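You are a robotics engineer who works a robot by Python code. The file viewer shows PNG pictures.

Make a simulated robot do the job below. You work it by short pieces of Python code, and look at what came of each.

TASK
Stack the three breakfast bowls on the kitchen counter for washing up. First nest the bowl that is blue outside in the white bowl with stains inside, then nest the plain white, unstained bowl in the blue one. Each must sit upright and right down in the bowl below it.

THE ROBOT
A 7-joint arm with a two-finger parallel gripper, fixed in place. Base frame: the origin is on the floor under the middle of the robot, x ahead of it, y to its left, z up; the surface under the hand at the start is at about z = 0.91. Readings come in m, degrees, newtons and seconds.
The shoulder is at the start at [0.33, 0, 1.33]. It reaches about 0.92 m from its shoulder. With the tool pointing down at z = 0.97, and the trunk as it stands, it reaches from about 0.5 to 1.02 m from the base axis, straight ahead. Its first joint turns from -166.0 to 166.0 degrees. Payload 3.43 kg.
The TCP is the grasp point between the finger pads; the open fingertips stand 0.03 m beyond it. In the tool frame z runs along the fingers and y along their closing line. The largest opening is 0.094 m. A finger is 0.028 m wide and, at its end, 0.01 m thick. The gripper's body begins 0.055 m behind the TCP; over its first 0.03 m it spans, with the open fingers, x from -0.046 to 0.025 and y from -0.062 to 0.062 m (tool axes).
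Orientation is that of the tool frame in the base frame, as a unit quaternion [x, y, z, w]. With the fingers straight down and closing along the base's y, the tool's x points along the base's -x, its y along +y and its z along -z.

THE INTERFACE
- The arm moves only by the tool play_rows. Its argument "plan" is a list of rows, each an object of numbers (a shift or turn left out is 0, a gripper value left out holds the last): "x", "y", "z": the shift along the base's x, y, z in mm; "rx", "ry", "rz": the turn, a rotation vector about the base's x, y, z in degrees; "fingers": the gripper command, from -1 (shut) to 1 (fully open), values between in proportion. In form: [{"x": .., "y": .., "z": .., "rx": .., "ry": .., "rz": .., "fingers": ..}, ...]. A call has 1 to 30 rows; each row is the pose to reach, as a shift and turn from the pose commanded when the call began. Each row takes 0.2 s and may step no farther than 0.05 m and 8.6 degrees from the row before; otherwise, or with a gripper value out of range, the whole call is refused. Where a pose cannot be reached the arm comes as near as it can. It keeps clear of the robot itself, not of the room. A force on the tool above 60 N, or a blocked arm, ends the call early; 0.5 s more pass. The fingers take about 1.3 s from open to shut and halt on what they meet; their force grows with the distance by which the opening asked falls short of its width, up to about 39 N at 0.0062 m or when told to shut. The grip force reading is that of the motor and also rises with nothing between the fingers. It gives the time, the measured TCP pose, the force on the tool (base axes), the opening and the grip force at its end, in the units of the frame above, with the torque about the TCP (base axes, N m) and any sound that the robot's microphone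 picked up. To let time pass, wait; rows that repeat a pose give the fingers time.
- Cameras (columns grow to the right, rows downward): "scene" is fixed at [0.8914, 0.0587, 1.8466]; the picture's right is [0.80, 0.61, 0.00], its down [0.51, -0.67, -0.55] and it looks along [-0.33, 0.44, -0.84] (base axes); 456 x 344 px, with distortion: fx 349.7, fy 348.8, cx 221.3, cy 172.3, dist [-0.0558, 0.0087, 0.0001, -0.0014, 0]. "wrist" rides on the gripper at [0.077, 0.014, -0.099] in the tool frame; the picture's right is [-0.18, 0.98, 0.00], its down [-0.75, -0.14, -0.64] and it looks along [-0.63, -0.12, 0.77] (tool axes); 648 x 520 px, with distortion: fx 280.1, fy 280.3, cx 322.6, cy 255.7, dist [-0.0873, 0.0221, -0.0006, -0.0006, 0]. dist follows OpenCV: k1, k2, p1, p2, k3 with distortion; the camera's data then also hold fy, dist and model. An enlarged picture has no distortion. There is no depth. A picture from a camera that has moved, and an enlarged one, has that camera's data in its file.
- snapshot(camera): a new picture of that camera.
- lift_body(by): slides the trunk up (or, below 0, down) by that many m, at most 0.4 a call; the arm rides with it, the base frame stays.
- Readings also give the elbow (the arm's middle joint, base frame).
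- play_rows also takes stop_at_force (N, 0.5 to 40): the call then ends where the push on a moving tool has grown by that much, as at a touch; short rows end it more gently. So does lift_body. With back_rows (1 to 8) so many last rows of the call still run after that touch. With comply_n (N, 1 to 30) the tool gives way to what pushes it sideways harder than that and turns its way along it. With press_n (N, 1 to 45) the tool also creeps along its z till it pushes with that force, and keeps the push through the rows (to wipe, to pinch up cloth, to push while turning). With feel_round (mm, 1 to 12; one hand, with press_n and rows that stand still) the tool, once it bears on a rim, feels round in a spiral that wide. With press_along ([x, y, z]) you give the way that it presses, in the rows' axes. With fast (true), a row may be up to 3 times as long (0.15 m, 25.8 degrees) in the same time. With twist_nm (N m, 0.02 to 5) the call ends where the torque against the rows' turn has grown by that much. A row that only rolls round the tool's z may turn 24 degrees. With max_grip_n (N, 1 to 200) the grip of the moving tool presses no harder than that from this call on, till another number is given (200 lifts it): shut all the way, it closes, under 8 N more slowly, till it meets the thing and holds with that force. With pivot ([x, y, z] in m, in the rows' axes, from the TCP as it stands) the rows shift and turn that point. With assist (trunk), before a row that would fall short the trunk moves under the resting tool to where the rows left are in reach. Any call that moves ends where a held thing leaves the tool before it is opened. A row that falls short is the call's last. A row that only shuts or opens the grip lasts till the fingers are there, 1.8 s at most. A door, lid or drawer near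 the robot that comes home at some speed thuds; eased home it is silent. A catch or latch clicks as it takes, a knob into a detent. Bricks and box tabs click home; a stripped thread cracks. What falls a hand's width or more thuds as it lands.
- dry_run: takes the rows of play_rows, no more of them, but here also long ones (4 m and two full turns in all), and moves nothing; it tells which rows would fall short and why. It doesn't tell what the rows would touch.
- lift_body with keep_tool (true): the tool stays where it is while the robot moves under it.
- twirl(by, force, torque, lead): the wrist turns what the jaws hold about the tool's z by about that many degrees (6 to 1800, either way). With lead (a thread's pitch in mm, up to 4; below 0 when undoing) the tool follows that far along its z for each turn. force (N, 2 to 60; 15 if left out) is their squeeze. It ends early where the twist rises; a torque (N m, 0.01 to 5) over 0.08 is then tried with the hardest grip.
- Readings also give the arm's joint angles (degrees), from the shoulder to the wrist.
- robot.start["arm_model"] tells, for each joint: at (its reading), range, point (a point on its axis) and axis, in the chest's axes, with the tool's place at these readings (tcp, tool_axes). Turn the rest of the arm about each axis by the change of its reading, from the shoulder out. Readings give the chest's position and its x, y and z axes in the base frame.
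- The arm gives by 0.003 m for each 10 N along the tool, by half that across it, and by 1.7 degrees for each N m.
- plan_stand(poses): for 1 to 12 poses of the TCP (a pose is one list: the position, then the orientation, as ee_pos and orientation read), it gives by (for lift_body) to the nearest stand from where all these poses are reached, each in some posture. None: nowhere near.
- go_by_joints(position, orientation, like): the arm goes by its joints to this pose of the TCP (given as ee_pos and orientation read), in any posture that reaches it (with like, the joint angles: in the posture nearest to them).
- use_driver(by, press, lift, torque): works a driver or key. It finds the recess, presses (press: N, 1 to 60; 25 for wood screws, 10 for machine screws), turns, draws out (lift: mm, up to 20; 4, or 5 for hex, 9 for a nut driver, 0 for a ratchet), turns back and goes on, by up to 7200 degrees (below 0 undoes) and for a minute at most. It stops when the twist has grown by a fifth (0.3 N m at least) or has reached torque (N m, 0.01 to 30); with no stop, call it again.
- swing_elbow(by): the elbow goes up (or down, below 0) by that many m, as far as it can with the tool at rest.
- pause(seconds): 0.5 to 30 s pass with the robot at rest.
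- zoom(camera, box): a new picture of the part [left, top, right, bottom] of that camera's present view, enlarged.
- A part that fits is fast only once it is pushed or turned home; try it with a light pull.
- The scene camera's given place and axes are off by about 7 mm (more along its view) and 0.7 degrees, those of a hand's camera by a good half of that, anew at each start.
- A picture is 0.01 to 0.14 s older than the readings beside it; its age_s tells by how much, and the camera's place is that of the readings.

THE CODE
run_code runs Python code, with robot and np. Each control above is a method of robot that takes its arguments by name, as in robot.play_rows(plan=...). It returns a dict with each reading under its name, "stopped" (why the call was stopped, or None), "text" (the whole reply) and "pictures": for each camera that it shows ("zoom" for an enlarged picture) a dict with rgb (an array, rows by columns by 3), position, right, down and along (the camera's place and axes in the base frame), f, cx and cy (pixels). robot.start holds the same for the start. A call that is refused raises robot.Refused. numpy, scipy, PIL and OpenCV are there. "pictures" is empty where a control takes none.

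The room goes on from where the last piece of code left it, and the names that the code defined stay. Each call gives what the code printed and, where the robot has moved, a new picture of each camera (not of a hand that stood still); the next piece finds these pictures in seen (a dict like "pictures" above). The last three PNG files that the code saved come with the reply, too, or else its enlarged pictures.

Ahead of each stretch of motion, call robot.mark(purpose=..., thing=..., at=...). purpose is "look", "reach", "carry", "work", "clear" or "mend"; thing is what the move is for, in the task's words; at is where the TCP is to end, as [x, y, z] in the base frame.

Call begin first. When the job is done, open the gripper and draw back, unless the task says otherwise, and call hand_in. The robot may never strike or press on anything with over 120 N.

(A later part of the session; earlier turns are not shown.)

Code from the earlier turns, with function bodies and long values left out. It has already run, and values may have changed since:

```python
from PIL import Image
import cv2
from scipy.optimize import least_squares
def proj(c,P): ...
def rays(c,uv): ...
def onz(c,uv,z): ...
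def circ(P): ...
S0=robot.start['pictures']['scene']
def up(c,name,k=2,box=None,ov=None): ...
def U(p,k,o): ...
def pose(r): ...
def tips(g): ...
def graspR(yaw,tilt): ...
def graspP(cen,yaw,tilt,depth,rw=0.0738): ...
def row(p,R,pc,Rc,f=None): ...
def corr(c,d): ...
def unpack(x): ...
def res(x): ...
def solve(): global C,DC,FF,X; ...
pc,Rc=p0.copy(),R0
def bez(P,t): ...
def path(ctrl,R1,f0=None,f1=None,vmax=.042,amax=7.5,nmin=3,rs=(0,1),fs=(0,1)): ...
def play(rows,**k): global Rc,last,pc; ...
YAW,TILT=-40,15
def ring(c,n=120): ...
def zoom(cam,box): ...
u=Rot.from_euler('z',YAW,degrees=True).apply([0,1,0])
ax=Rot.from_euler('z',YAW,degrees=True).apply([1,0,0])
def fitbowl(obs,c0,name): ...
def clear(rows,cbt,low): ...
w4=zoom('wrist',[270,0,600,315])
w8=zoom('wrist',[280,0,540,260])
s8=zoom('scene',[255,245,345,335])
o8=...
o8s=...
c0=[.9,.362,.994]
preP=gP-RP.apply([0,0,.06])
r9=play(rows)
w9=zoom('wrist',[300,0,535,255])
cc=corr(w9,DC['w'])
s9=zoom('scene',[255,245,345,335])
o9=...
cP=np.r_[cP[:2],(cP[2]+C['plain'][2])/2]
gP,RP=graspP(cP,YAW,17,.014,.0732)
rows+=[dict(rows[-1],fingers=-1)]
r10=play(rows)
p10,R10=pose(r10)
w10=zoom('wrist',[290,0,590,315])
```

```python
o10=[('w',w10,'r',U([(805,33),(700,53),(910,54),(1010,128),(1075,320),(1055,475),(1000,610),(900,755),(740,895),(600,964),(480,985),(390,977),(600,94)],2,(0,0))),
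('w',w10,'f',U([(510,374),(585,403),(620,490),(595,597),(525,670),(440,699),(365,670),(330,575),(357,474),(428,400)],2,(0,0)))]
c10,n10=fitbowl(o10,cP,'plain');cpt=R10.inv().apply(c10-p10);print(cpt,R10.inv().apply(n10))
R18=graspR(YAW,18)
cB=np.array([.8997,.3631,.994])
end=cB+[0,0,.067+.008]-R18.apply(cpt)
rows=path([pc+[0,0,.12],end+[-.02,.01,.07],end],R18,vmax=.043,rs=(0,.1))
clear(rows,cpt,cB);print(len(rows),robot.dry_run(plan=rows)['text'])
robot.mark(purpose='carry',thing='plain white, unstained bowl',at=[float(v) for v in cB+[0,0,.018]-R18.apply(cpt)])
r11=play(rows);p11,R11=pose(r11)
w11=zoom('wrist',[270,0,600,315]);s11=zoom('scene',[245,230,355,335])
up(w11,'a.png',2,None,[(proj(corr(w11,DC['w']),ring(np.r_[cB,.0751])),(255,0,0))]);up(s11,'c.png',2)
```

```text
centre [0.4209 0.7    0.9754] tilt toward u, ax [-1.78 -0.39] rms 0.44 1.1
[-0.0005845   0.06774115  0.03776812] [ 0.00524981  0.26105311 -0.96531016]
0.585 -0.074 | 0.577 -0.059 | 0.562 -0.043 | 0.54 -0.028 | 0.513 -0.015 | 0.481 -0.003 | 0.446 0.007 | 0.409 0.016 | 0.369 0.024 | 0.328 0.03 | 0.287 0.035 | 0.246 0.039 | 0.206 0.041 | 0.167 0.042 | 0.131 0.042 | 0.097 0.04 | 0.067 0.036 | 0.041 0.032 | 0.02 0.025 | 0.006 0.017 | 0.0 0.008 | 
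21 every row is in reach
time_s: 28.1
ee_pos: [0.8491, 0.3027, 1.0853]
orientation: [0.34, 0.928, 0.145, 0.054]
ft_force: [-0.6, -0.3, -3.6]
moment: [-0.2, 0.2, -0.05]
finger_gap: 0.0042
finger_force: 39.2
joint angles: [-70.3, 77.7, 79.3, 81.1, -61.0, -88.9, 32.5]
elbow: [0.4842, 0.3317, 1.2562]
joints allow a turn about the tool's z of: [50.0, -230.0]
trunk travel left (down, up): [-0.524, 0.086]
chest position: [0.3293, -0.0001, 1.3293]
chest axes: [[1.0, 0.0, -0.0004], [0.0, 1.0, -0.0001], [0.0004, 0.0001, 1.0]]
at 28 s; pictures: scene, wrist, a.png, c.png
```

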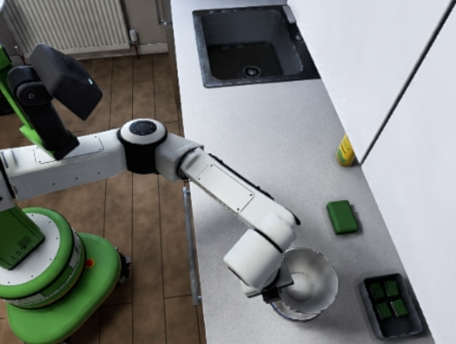

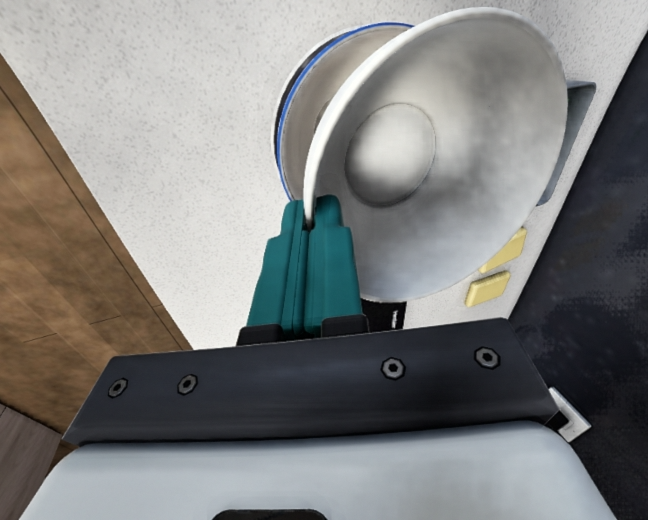

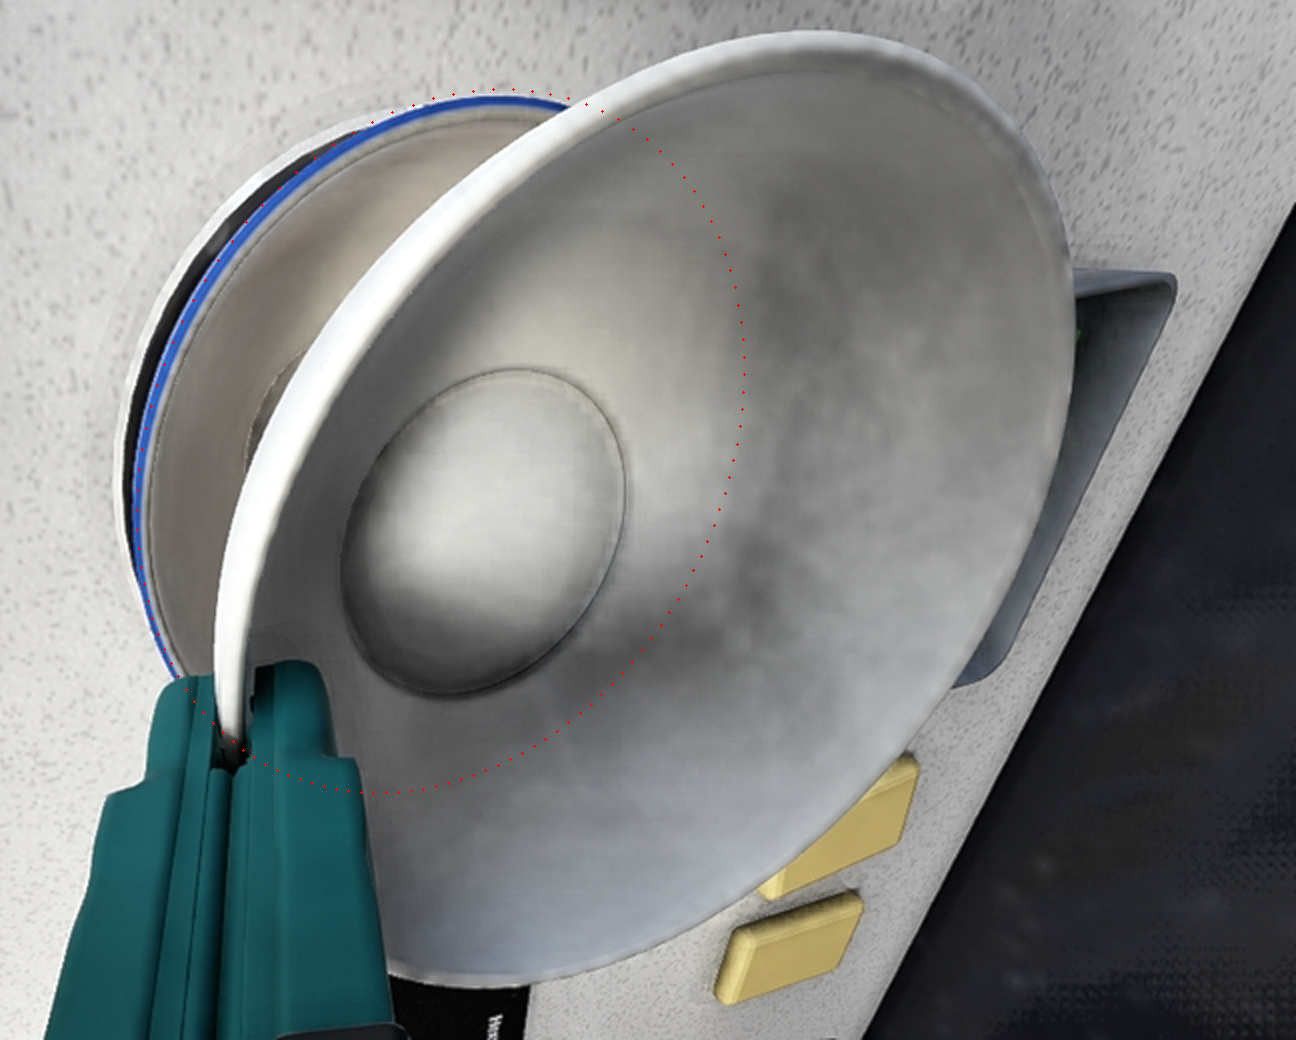

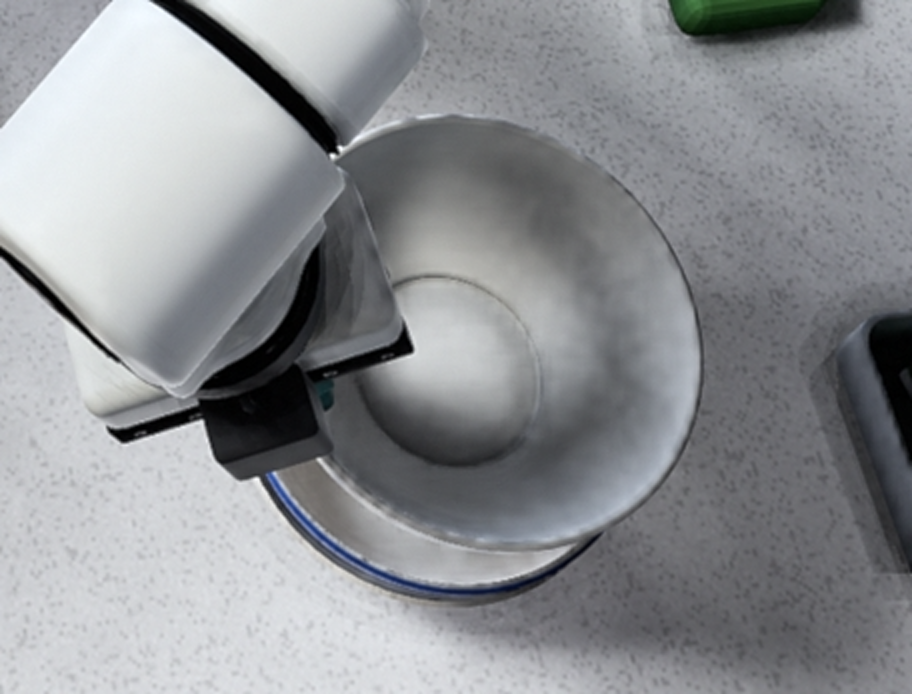

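```python
o11=[('w',w11,'r',U([(815,30),(710,50),(915,50),(1010,121),(1075,320),(1056,475),(1000,615),(953,686),(860,800),(757,886),(620,962),(500,987),(400,977),(600,96)],2,(0,0))),
('w',w11,'f',U([(515,369),(590,400),(625,490),(600,595),(535,667),(448,696),(375,667),(341,575),(366,474),(436,396)],2,(0,0)))]
c11,n11=fitbowl(o11,p11+R11.apply(cpt),'plain');print(p11+R11.apply(cpt))
cpt=R11.inv().apply(c11-p11);npt=R11.inv().apply(n11);print(cpt,npt)
# blue rim seen in the same picture
pb=U([(500,96),(565,104),(420,110),(340,145),(260,212),(190,305),(150,410),(134,520),(147,620),(172,677)],2,(0,0))
P=onz(corr(w11,DC['w']),pb,.994)
sb=least_squares(lambda x:np.hypot(*(P[:,:2]-x).T)-.0751,cB[:2]);print('blue',sb.x,np.round(sb.fun*1000,1))
print(cv2.absdiff(w4['rgb'],w11['rgb']).mean())
```

```text
centre [0.8985 0.3603 1.0699] tilt toward u, ax [-0.62 -0.44] rms 0.39 0.9
[0.89870617 0.36033752 1.07004287]
[-0.00043684  0.067569    0.03785117] [ 0.00594996  0.29526482 -0.95539692]
blue [0.89980156 0.36175399] [ 0.1  0.3 -0.2  0.  -0.2  0.1 -0.3 -0.   0.3  0.2]
22.01607807059196
at 28 s; pictures: none, as the robot has not moved
```

```python
want=p11[:2]+(np.array([.8998,.3622])-c11[:2])
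dxy=(want-pc[:2]-[0,.0007])*1000;print(pc,dxy)
zs=np.cumsum([10,12,12,6,4,3,2,2,2,2,2,2,1.5,1.5,1.5,1.5,1.5])
rows=[dict(x=float(dxy[0]),y=float(dxy[1]),z=float(-z)) for z in zs]
r12=play(rows,stop_at_force=4.5)
p12,R12=pose(r12);print('rim centre',p12+R12.apply(cpt))
F=np.array(r12['ft_force']);M=np.array(r12['moment']);print(np.round([F@u,F@ax,F[2]],2),np.round([M@u,M@ax,M[2]],3))
w12=zoom('wrist',[270,0,600,315]);s12=zoom('scene',[255,245,345,335]);w12f=zoom('wrist',[265,150,375,260])
up(w12,'a.png',2,None,[(proj(corr(w12,DC['w']),ring(np.r_[cB,.0751])),(255,0,0))]);up(s12,'c.png',2);up(w12f,'b.png',1)
```

```text
[0.85033859 0.30518253 1.08398669] [ 0.05728853 -1.30961074]
time_s: 31.4
ee_pos: [0.8499, 0.303, 1.0331]
orientation: [0.339, 0.928, 0.147, 0.052]
ft_force: [-0.5, -0.4, -1.2]
moment: [-0.05, 0.06, -0.03]
finger_gap: 0.0041
finger_force: 39.1
joint angles: [-70.1, 73.4, 81.6, 79.7, -56.8, -85.4, 32.7]
elbow: [0.4855, 0.3201, 1.2304]
joints allow a turn about the tool's z of: [100.0, -300.0]
trunk travel left (down, up): [-0.525, 0.085]
chest position: [0.3291, -0.0001, 1.3293]
chest axes: [[1.0, 0.0, -0.0002], [0.0, 1.0, -0.0002], [0.0002, 0.0002, 1.0]]
stopped in row 10: the force on the tool changed by as much as was asked; the commanded pose now lies on the row's line, as far along as the tool got
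rim centre [0.89911959 0.36083367 1.01789574]
[-0.63 -0.13 -1.2 ] [ 0.014 -0.077 -0.03 ]
at 31 s; pictures: scene, wrist, a.png, c.png, b.png
```

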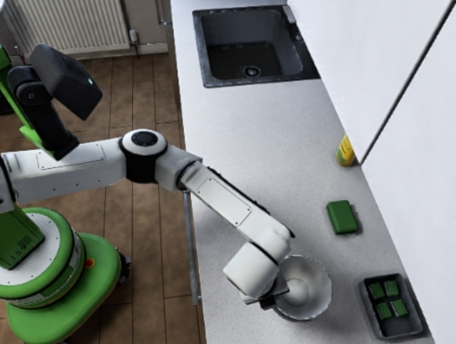

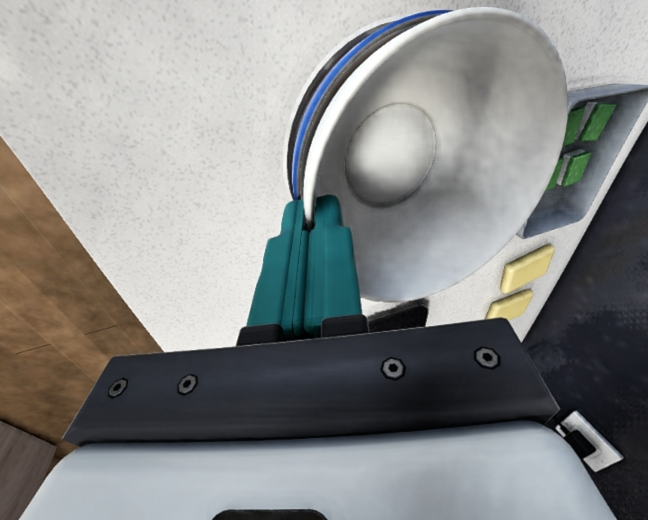

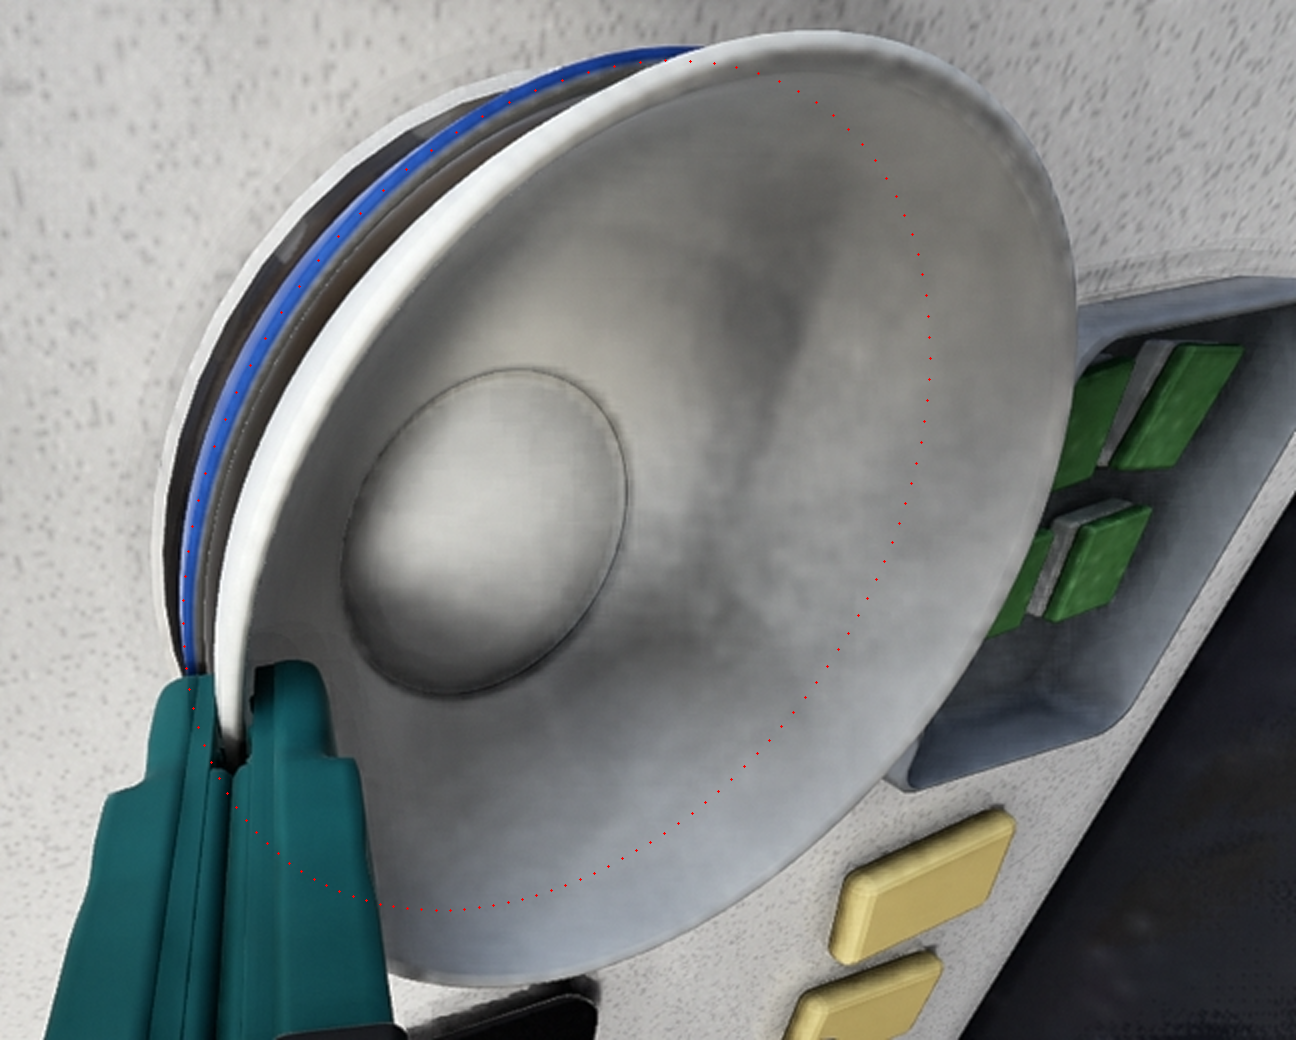

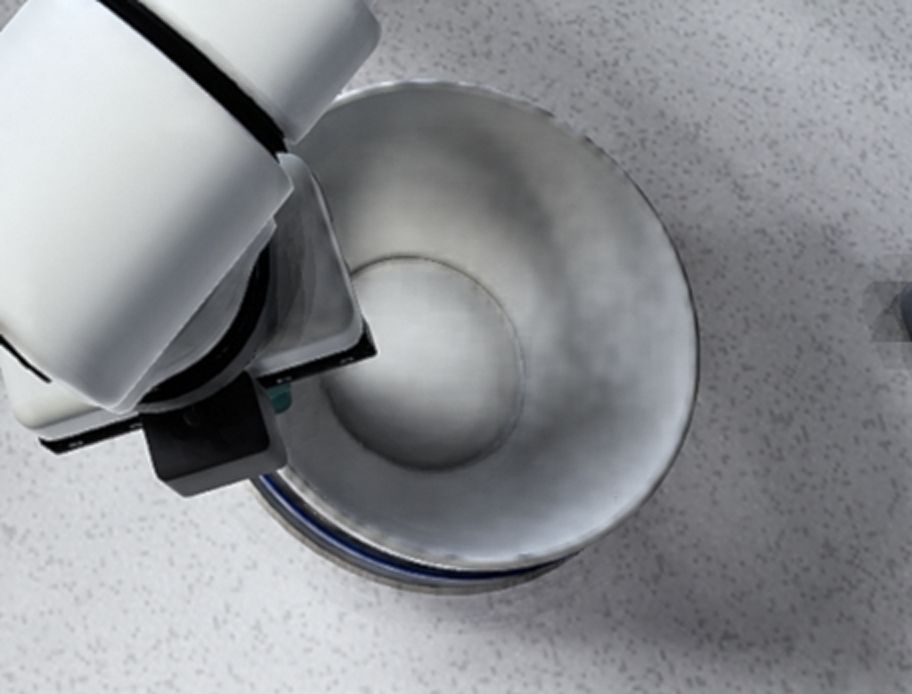

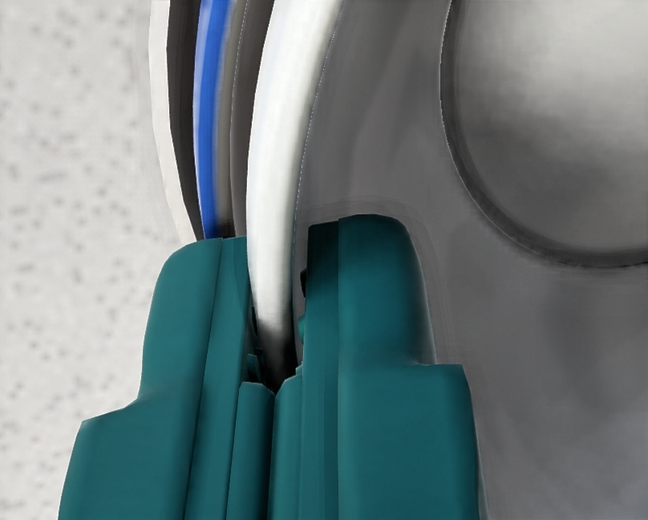

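```python
e=pc-Rc.apply([0,0,.10])-u*.05
robot.mark(purpose='clear',thing='plain white, unstained bowl',at=[float(v) for v in e])
rows=[dict(z=-1.),dict(z=-1.,fingers=-.3)]+path([pc-Rc.apply([0,0,.07]),e],Rc,-.3,1,vmax=.032,fs=(.25,1))
r13=play(rows);p13,R13=pose(r13)
w13=zoom('wrist',[310,0,550,230]);s13=zoom('scene',[255,240,345,335])
up(w13,'a.png',2);up(s13,'c.png',2)
```

```text
time_s: 33.9
ee_pos: [0.7977, 0.2411, 1.1289]
orientation: [0.336, 0.929, 0.146, 0.055]
ft_force: [0.0, 0.2, 0.0]
moment: [0.0, 0.01, -0.01]
finger_gap: 0.0939
finger_force: 0.1
joint angles: [-73.7, 79.2, 77.1, 98.7, -63.6, -98.2, 20.5]
elbow: [0.467, 0.34, 1.269]
joints allow a turn about the tool's z of: [20.0, -200.0]
trunk travel left (down, up): [-0.525, 0.085]
chest position: [0.3294, 0.0001, 1.3295]
chest axes: [[1.0, 0.0, -0.0002], [0.0, 1.0, -0.0001], [0.0002, 0.0001, 1.0]]
at 34 s; pictures: scene, wrist, a.png, c.png
```

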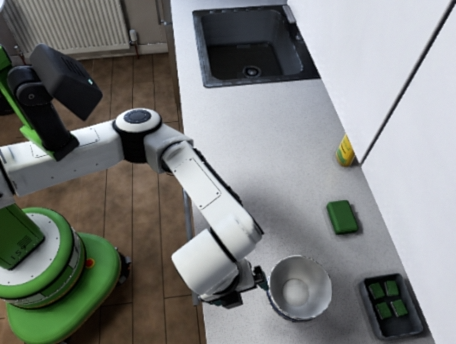

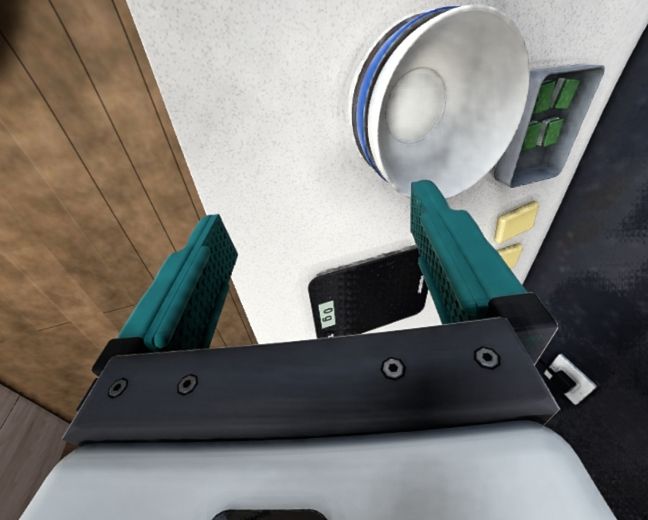

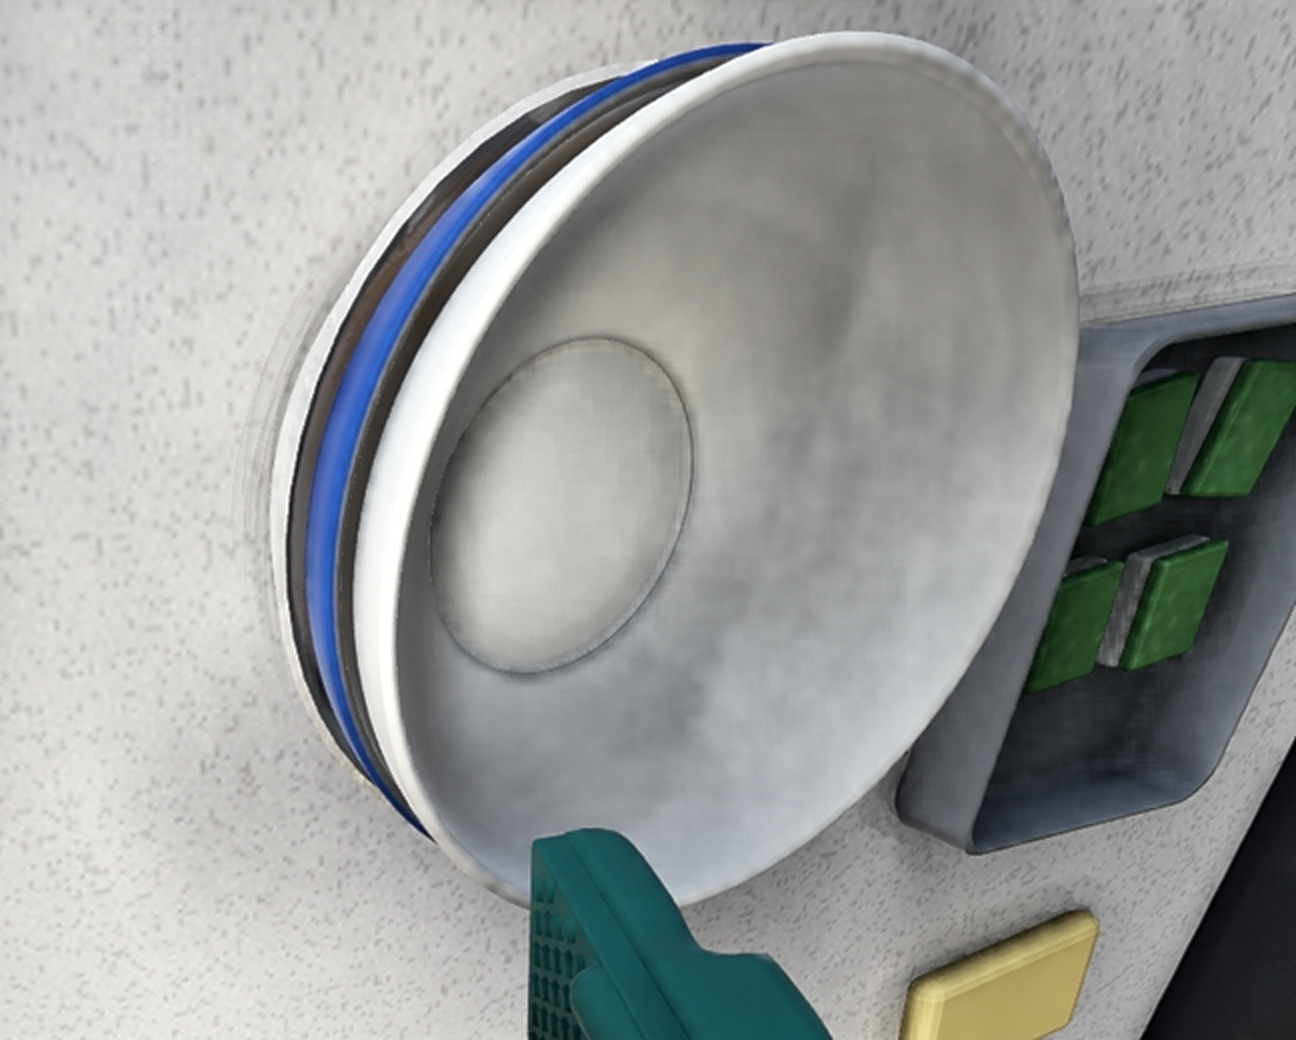

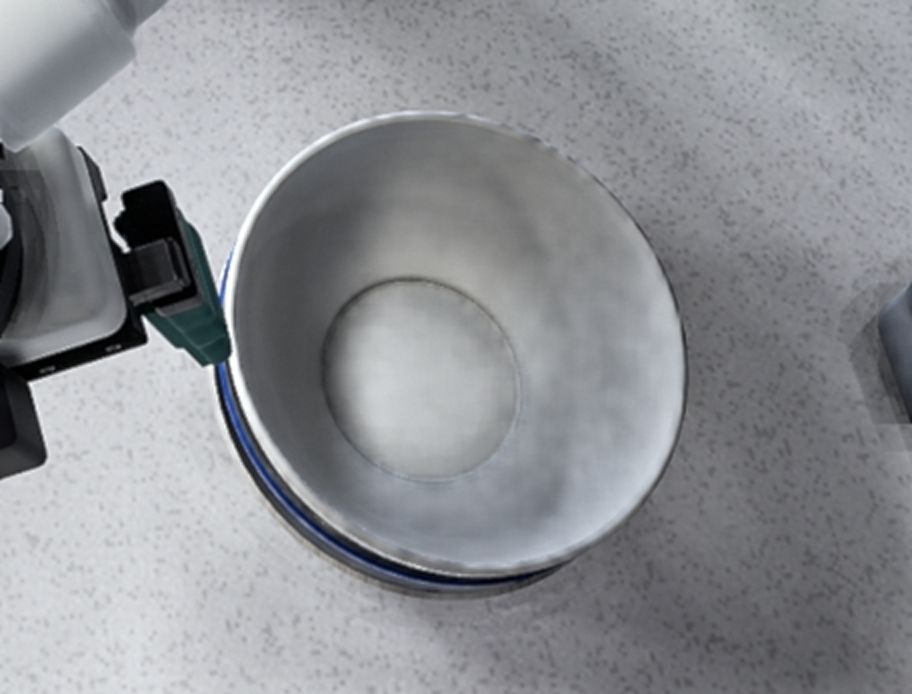

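```python
o13=[('w',w13,'r',U([(860,31),(770,45),(950,50),(1030,130),(1080,320),(1060,470),(1025,565),(920,740),(800,850),(690,905),(500,893),(435,840)],2,(0,0))),
('w',w13,'f',U([(600,338),(665,370),(693,460),(668,565),(605,643),(530,673),(460,645),(430,545),(458,435),(525,362)],2,(0,0)))]
o13s=[('s',s13,'r',U([(420,110),(330,133),(260,198),(225,300),(686,370),(665,470),(610,540),(670,295),(530,135)],2,(0,0))),('s',s13,'f',U([(410,279),(485,310),(520,390),(495,455),(432,481),(355,450),(322,370),(345,305)],2,(0,0)))]
c0=[.9,.362,1.017]
fitbowl(o13,c0,'plain');fitbowl(o13s,c0,'plain');cF,nF=fitbowl(o13+o13s,c0,'plain')
cc=corr(w13,DC['w'])
up(w13,'a.png',2,None,[(proj(cc,ring(np.r_[cB,.0751])),(255,0,0)),(proj(cc,ring(C['stain'])),(0,200,0))])
now=robot.snapshot(camera='scene')['pictures']['scene']['rgb']
Image.fromarray(cv2.resize(np.hstack([S0['rgb'],now]),None,fx=1.5,fy=1.5)).save('b.png')
```

```text
centre [0.8976 0.362  1.0183] tilt toward u, ax [-0.15 -0.45] rms 0.54 1.2
centre [0.9018 0.359  1.0223] tilt toward u, ax [-0.04  1.15] rms 0.33 0.9
centre [0.9007 0.3626 1.016 ] tilt toward u, ax [-0.22 -0.03] rms 0.97 2.5
at 34 s; pictures: a.png, b.png
```

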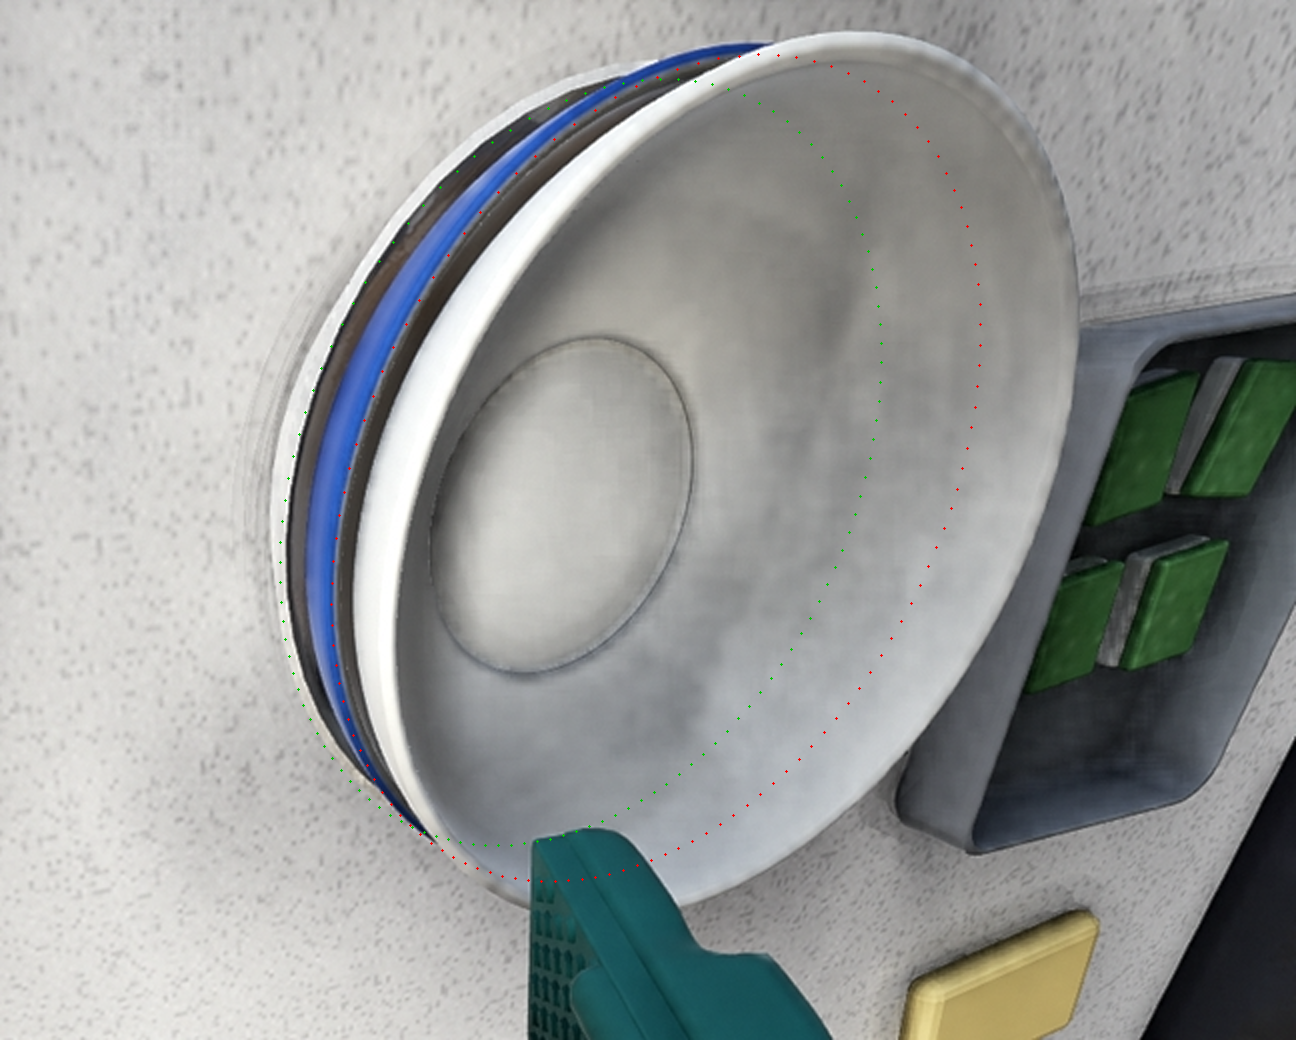

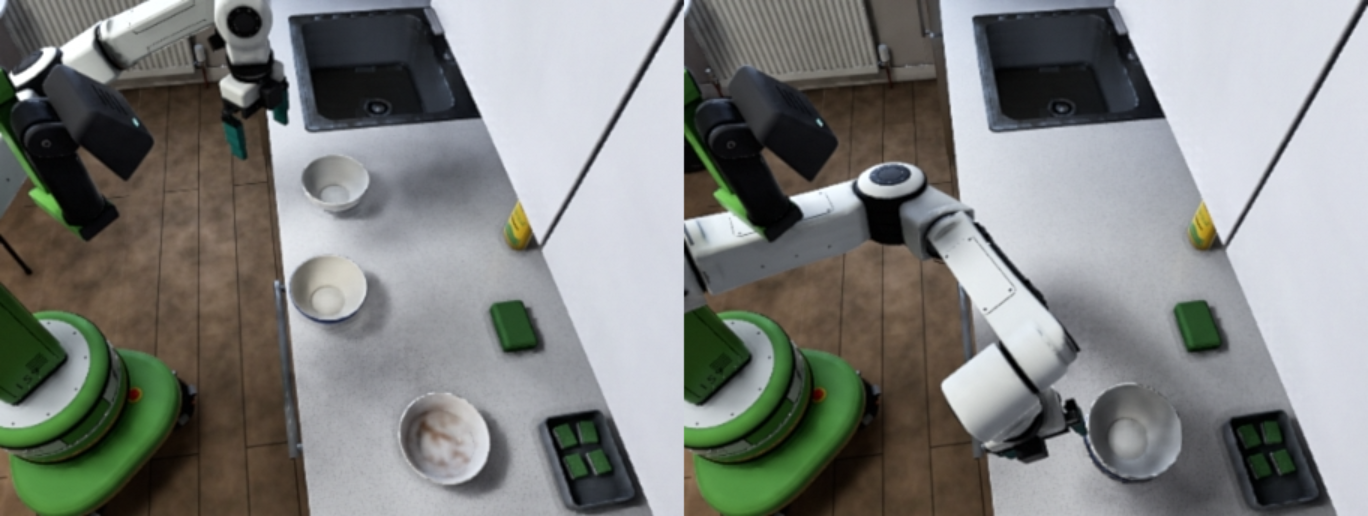

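Request:
hand_in()

```text
Handed in.
```

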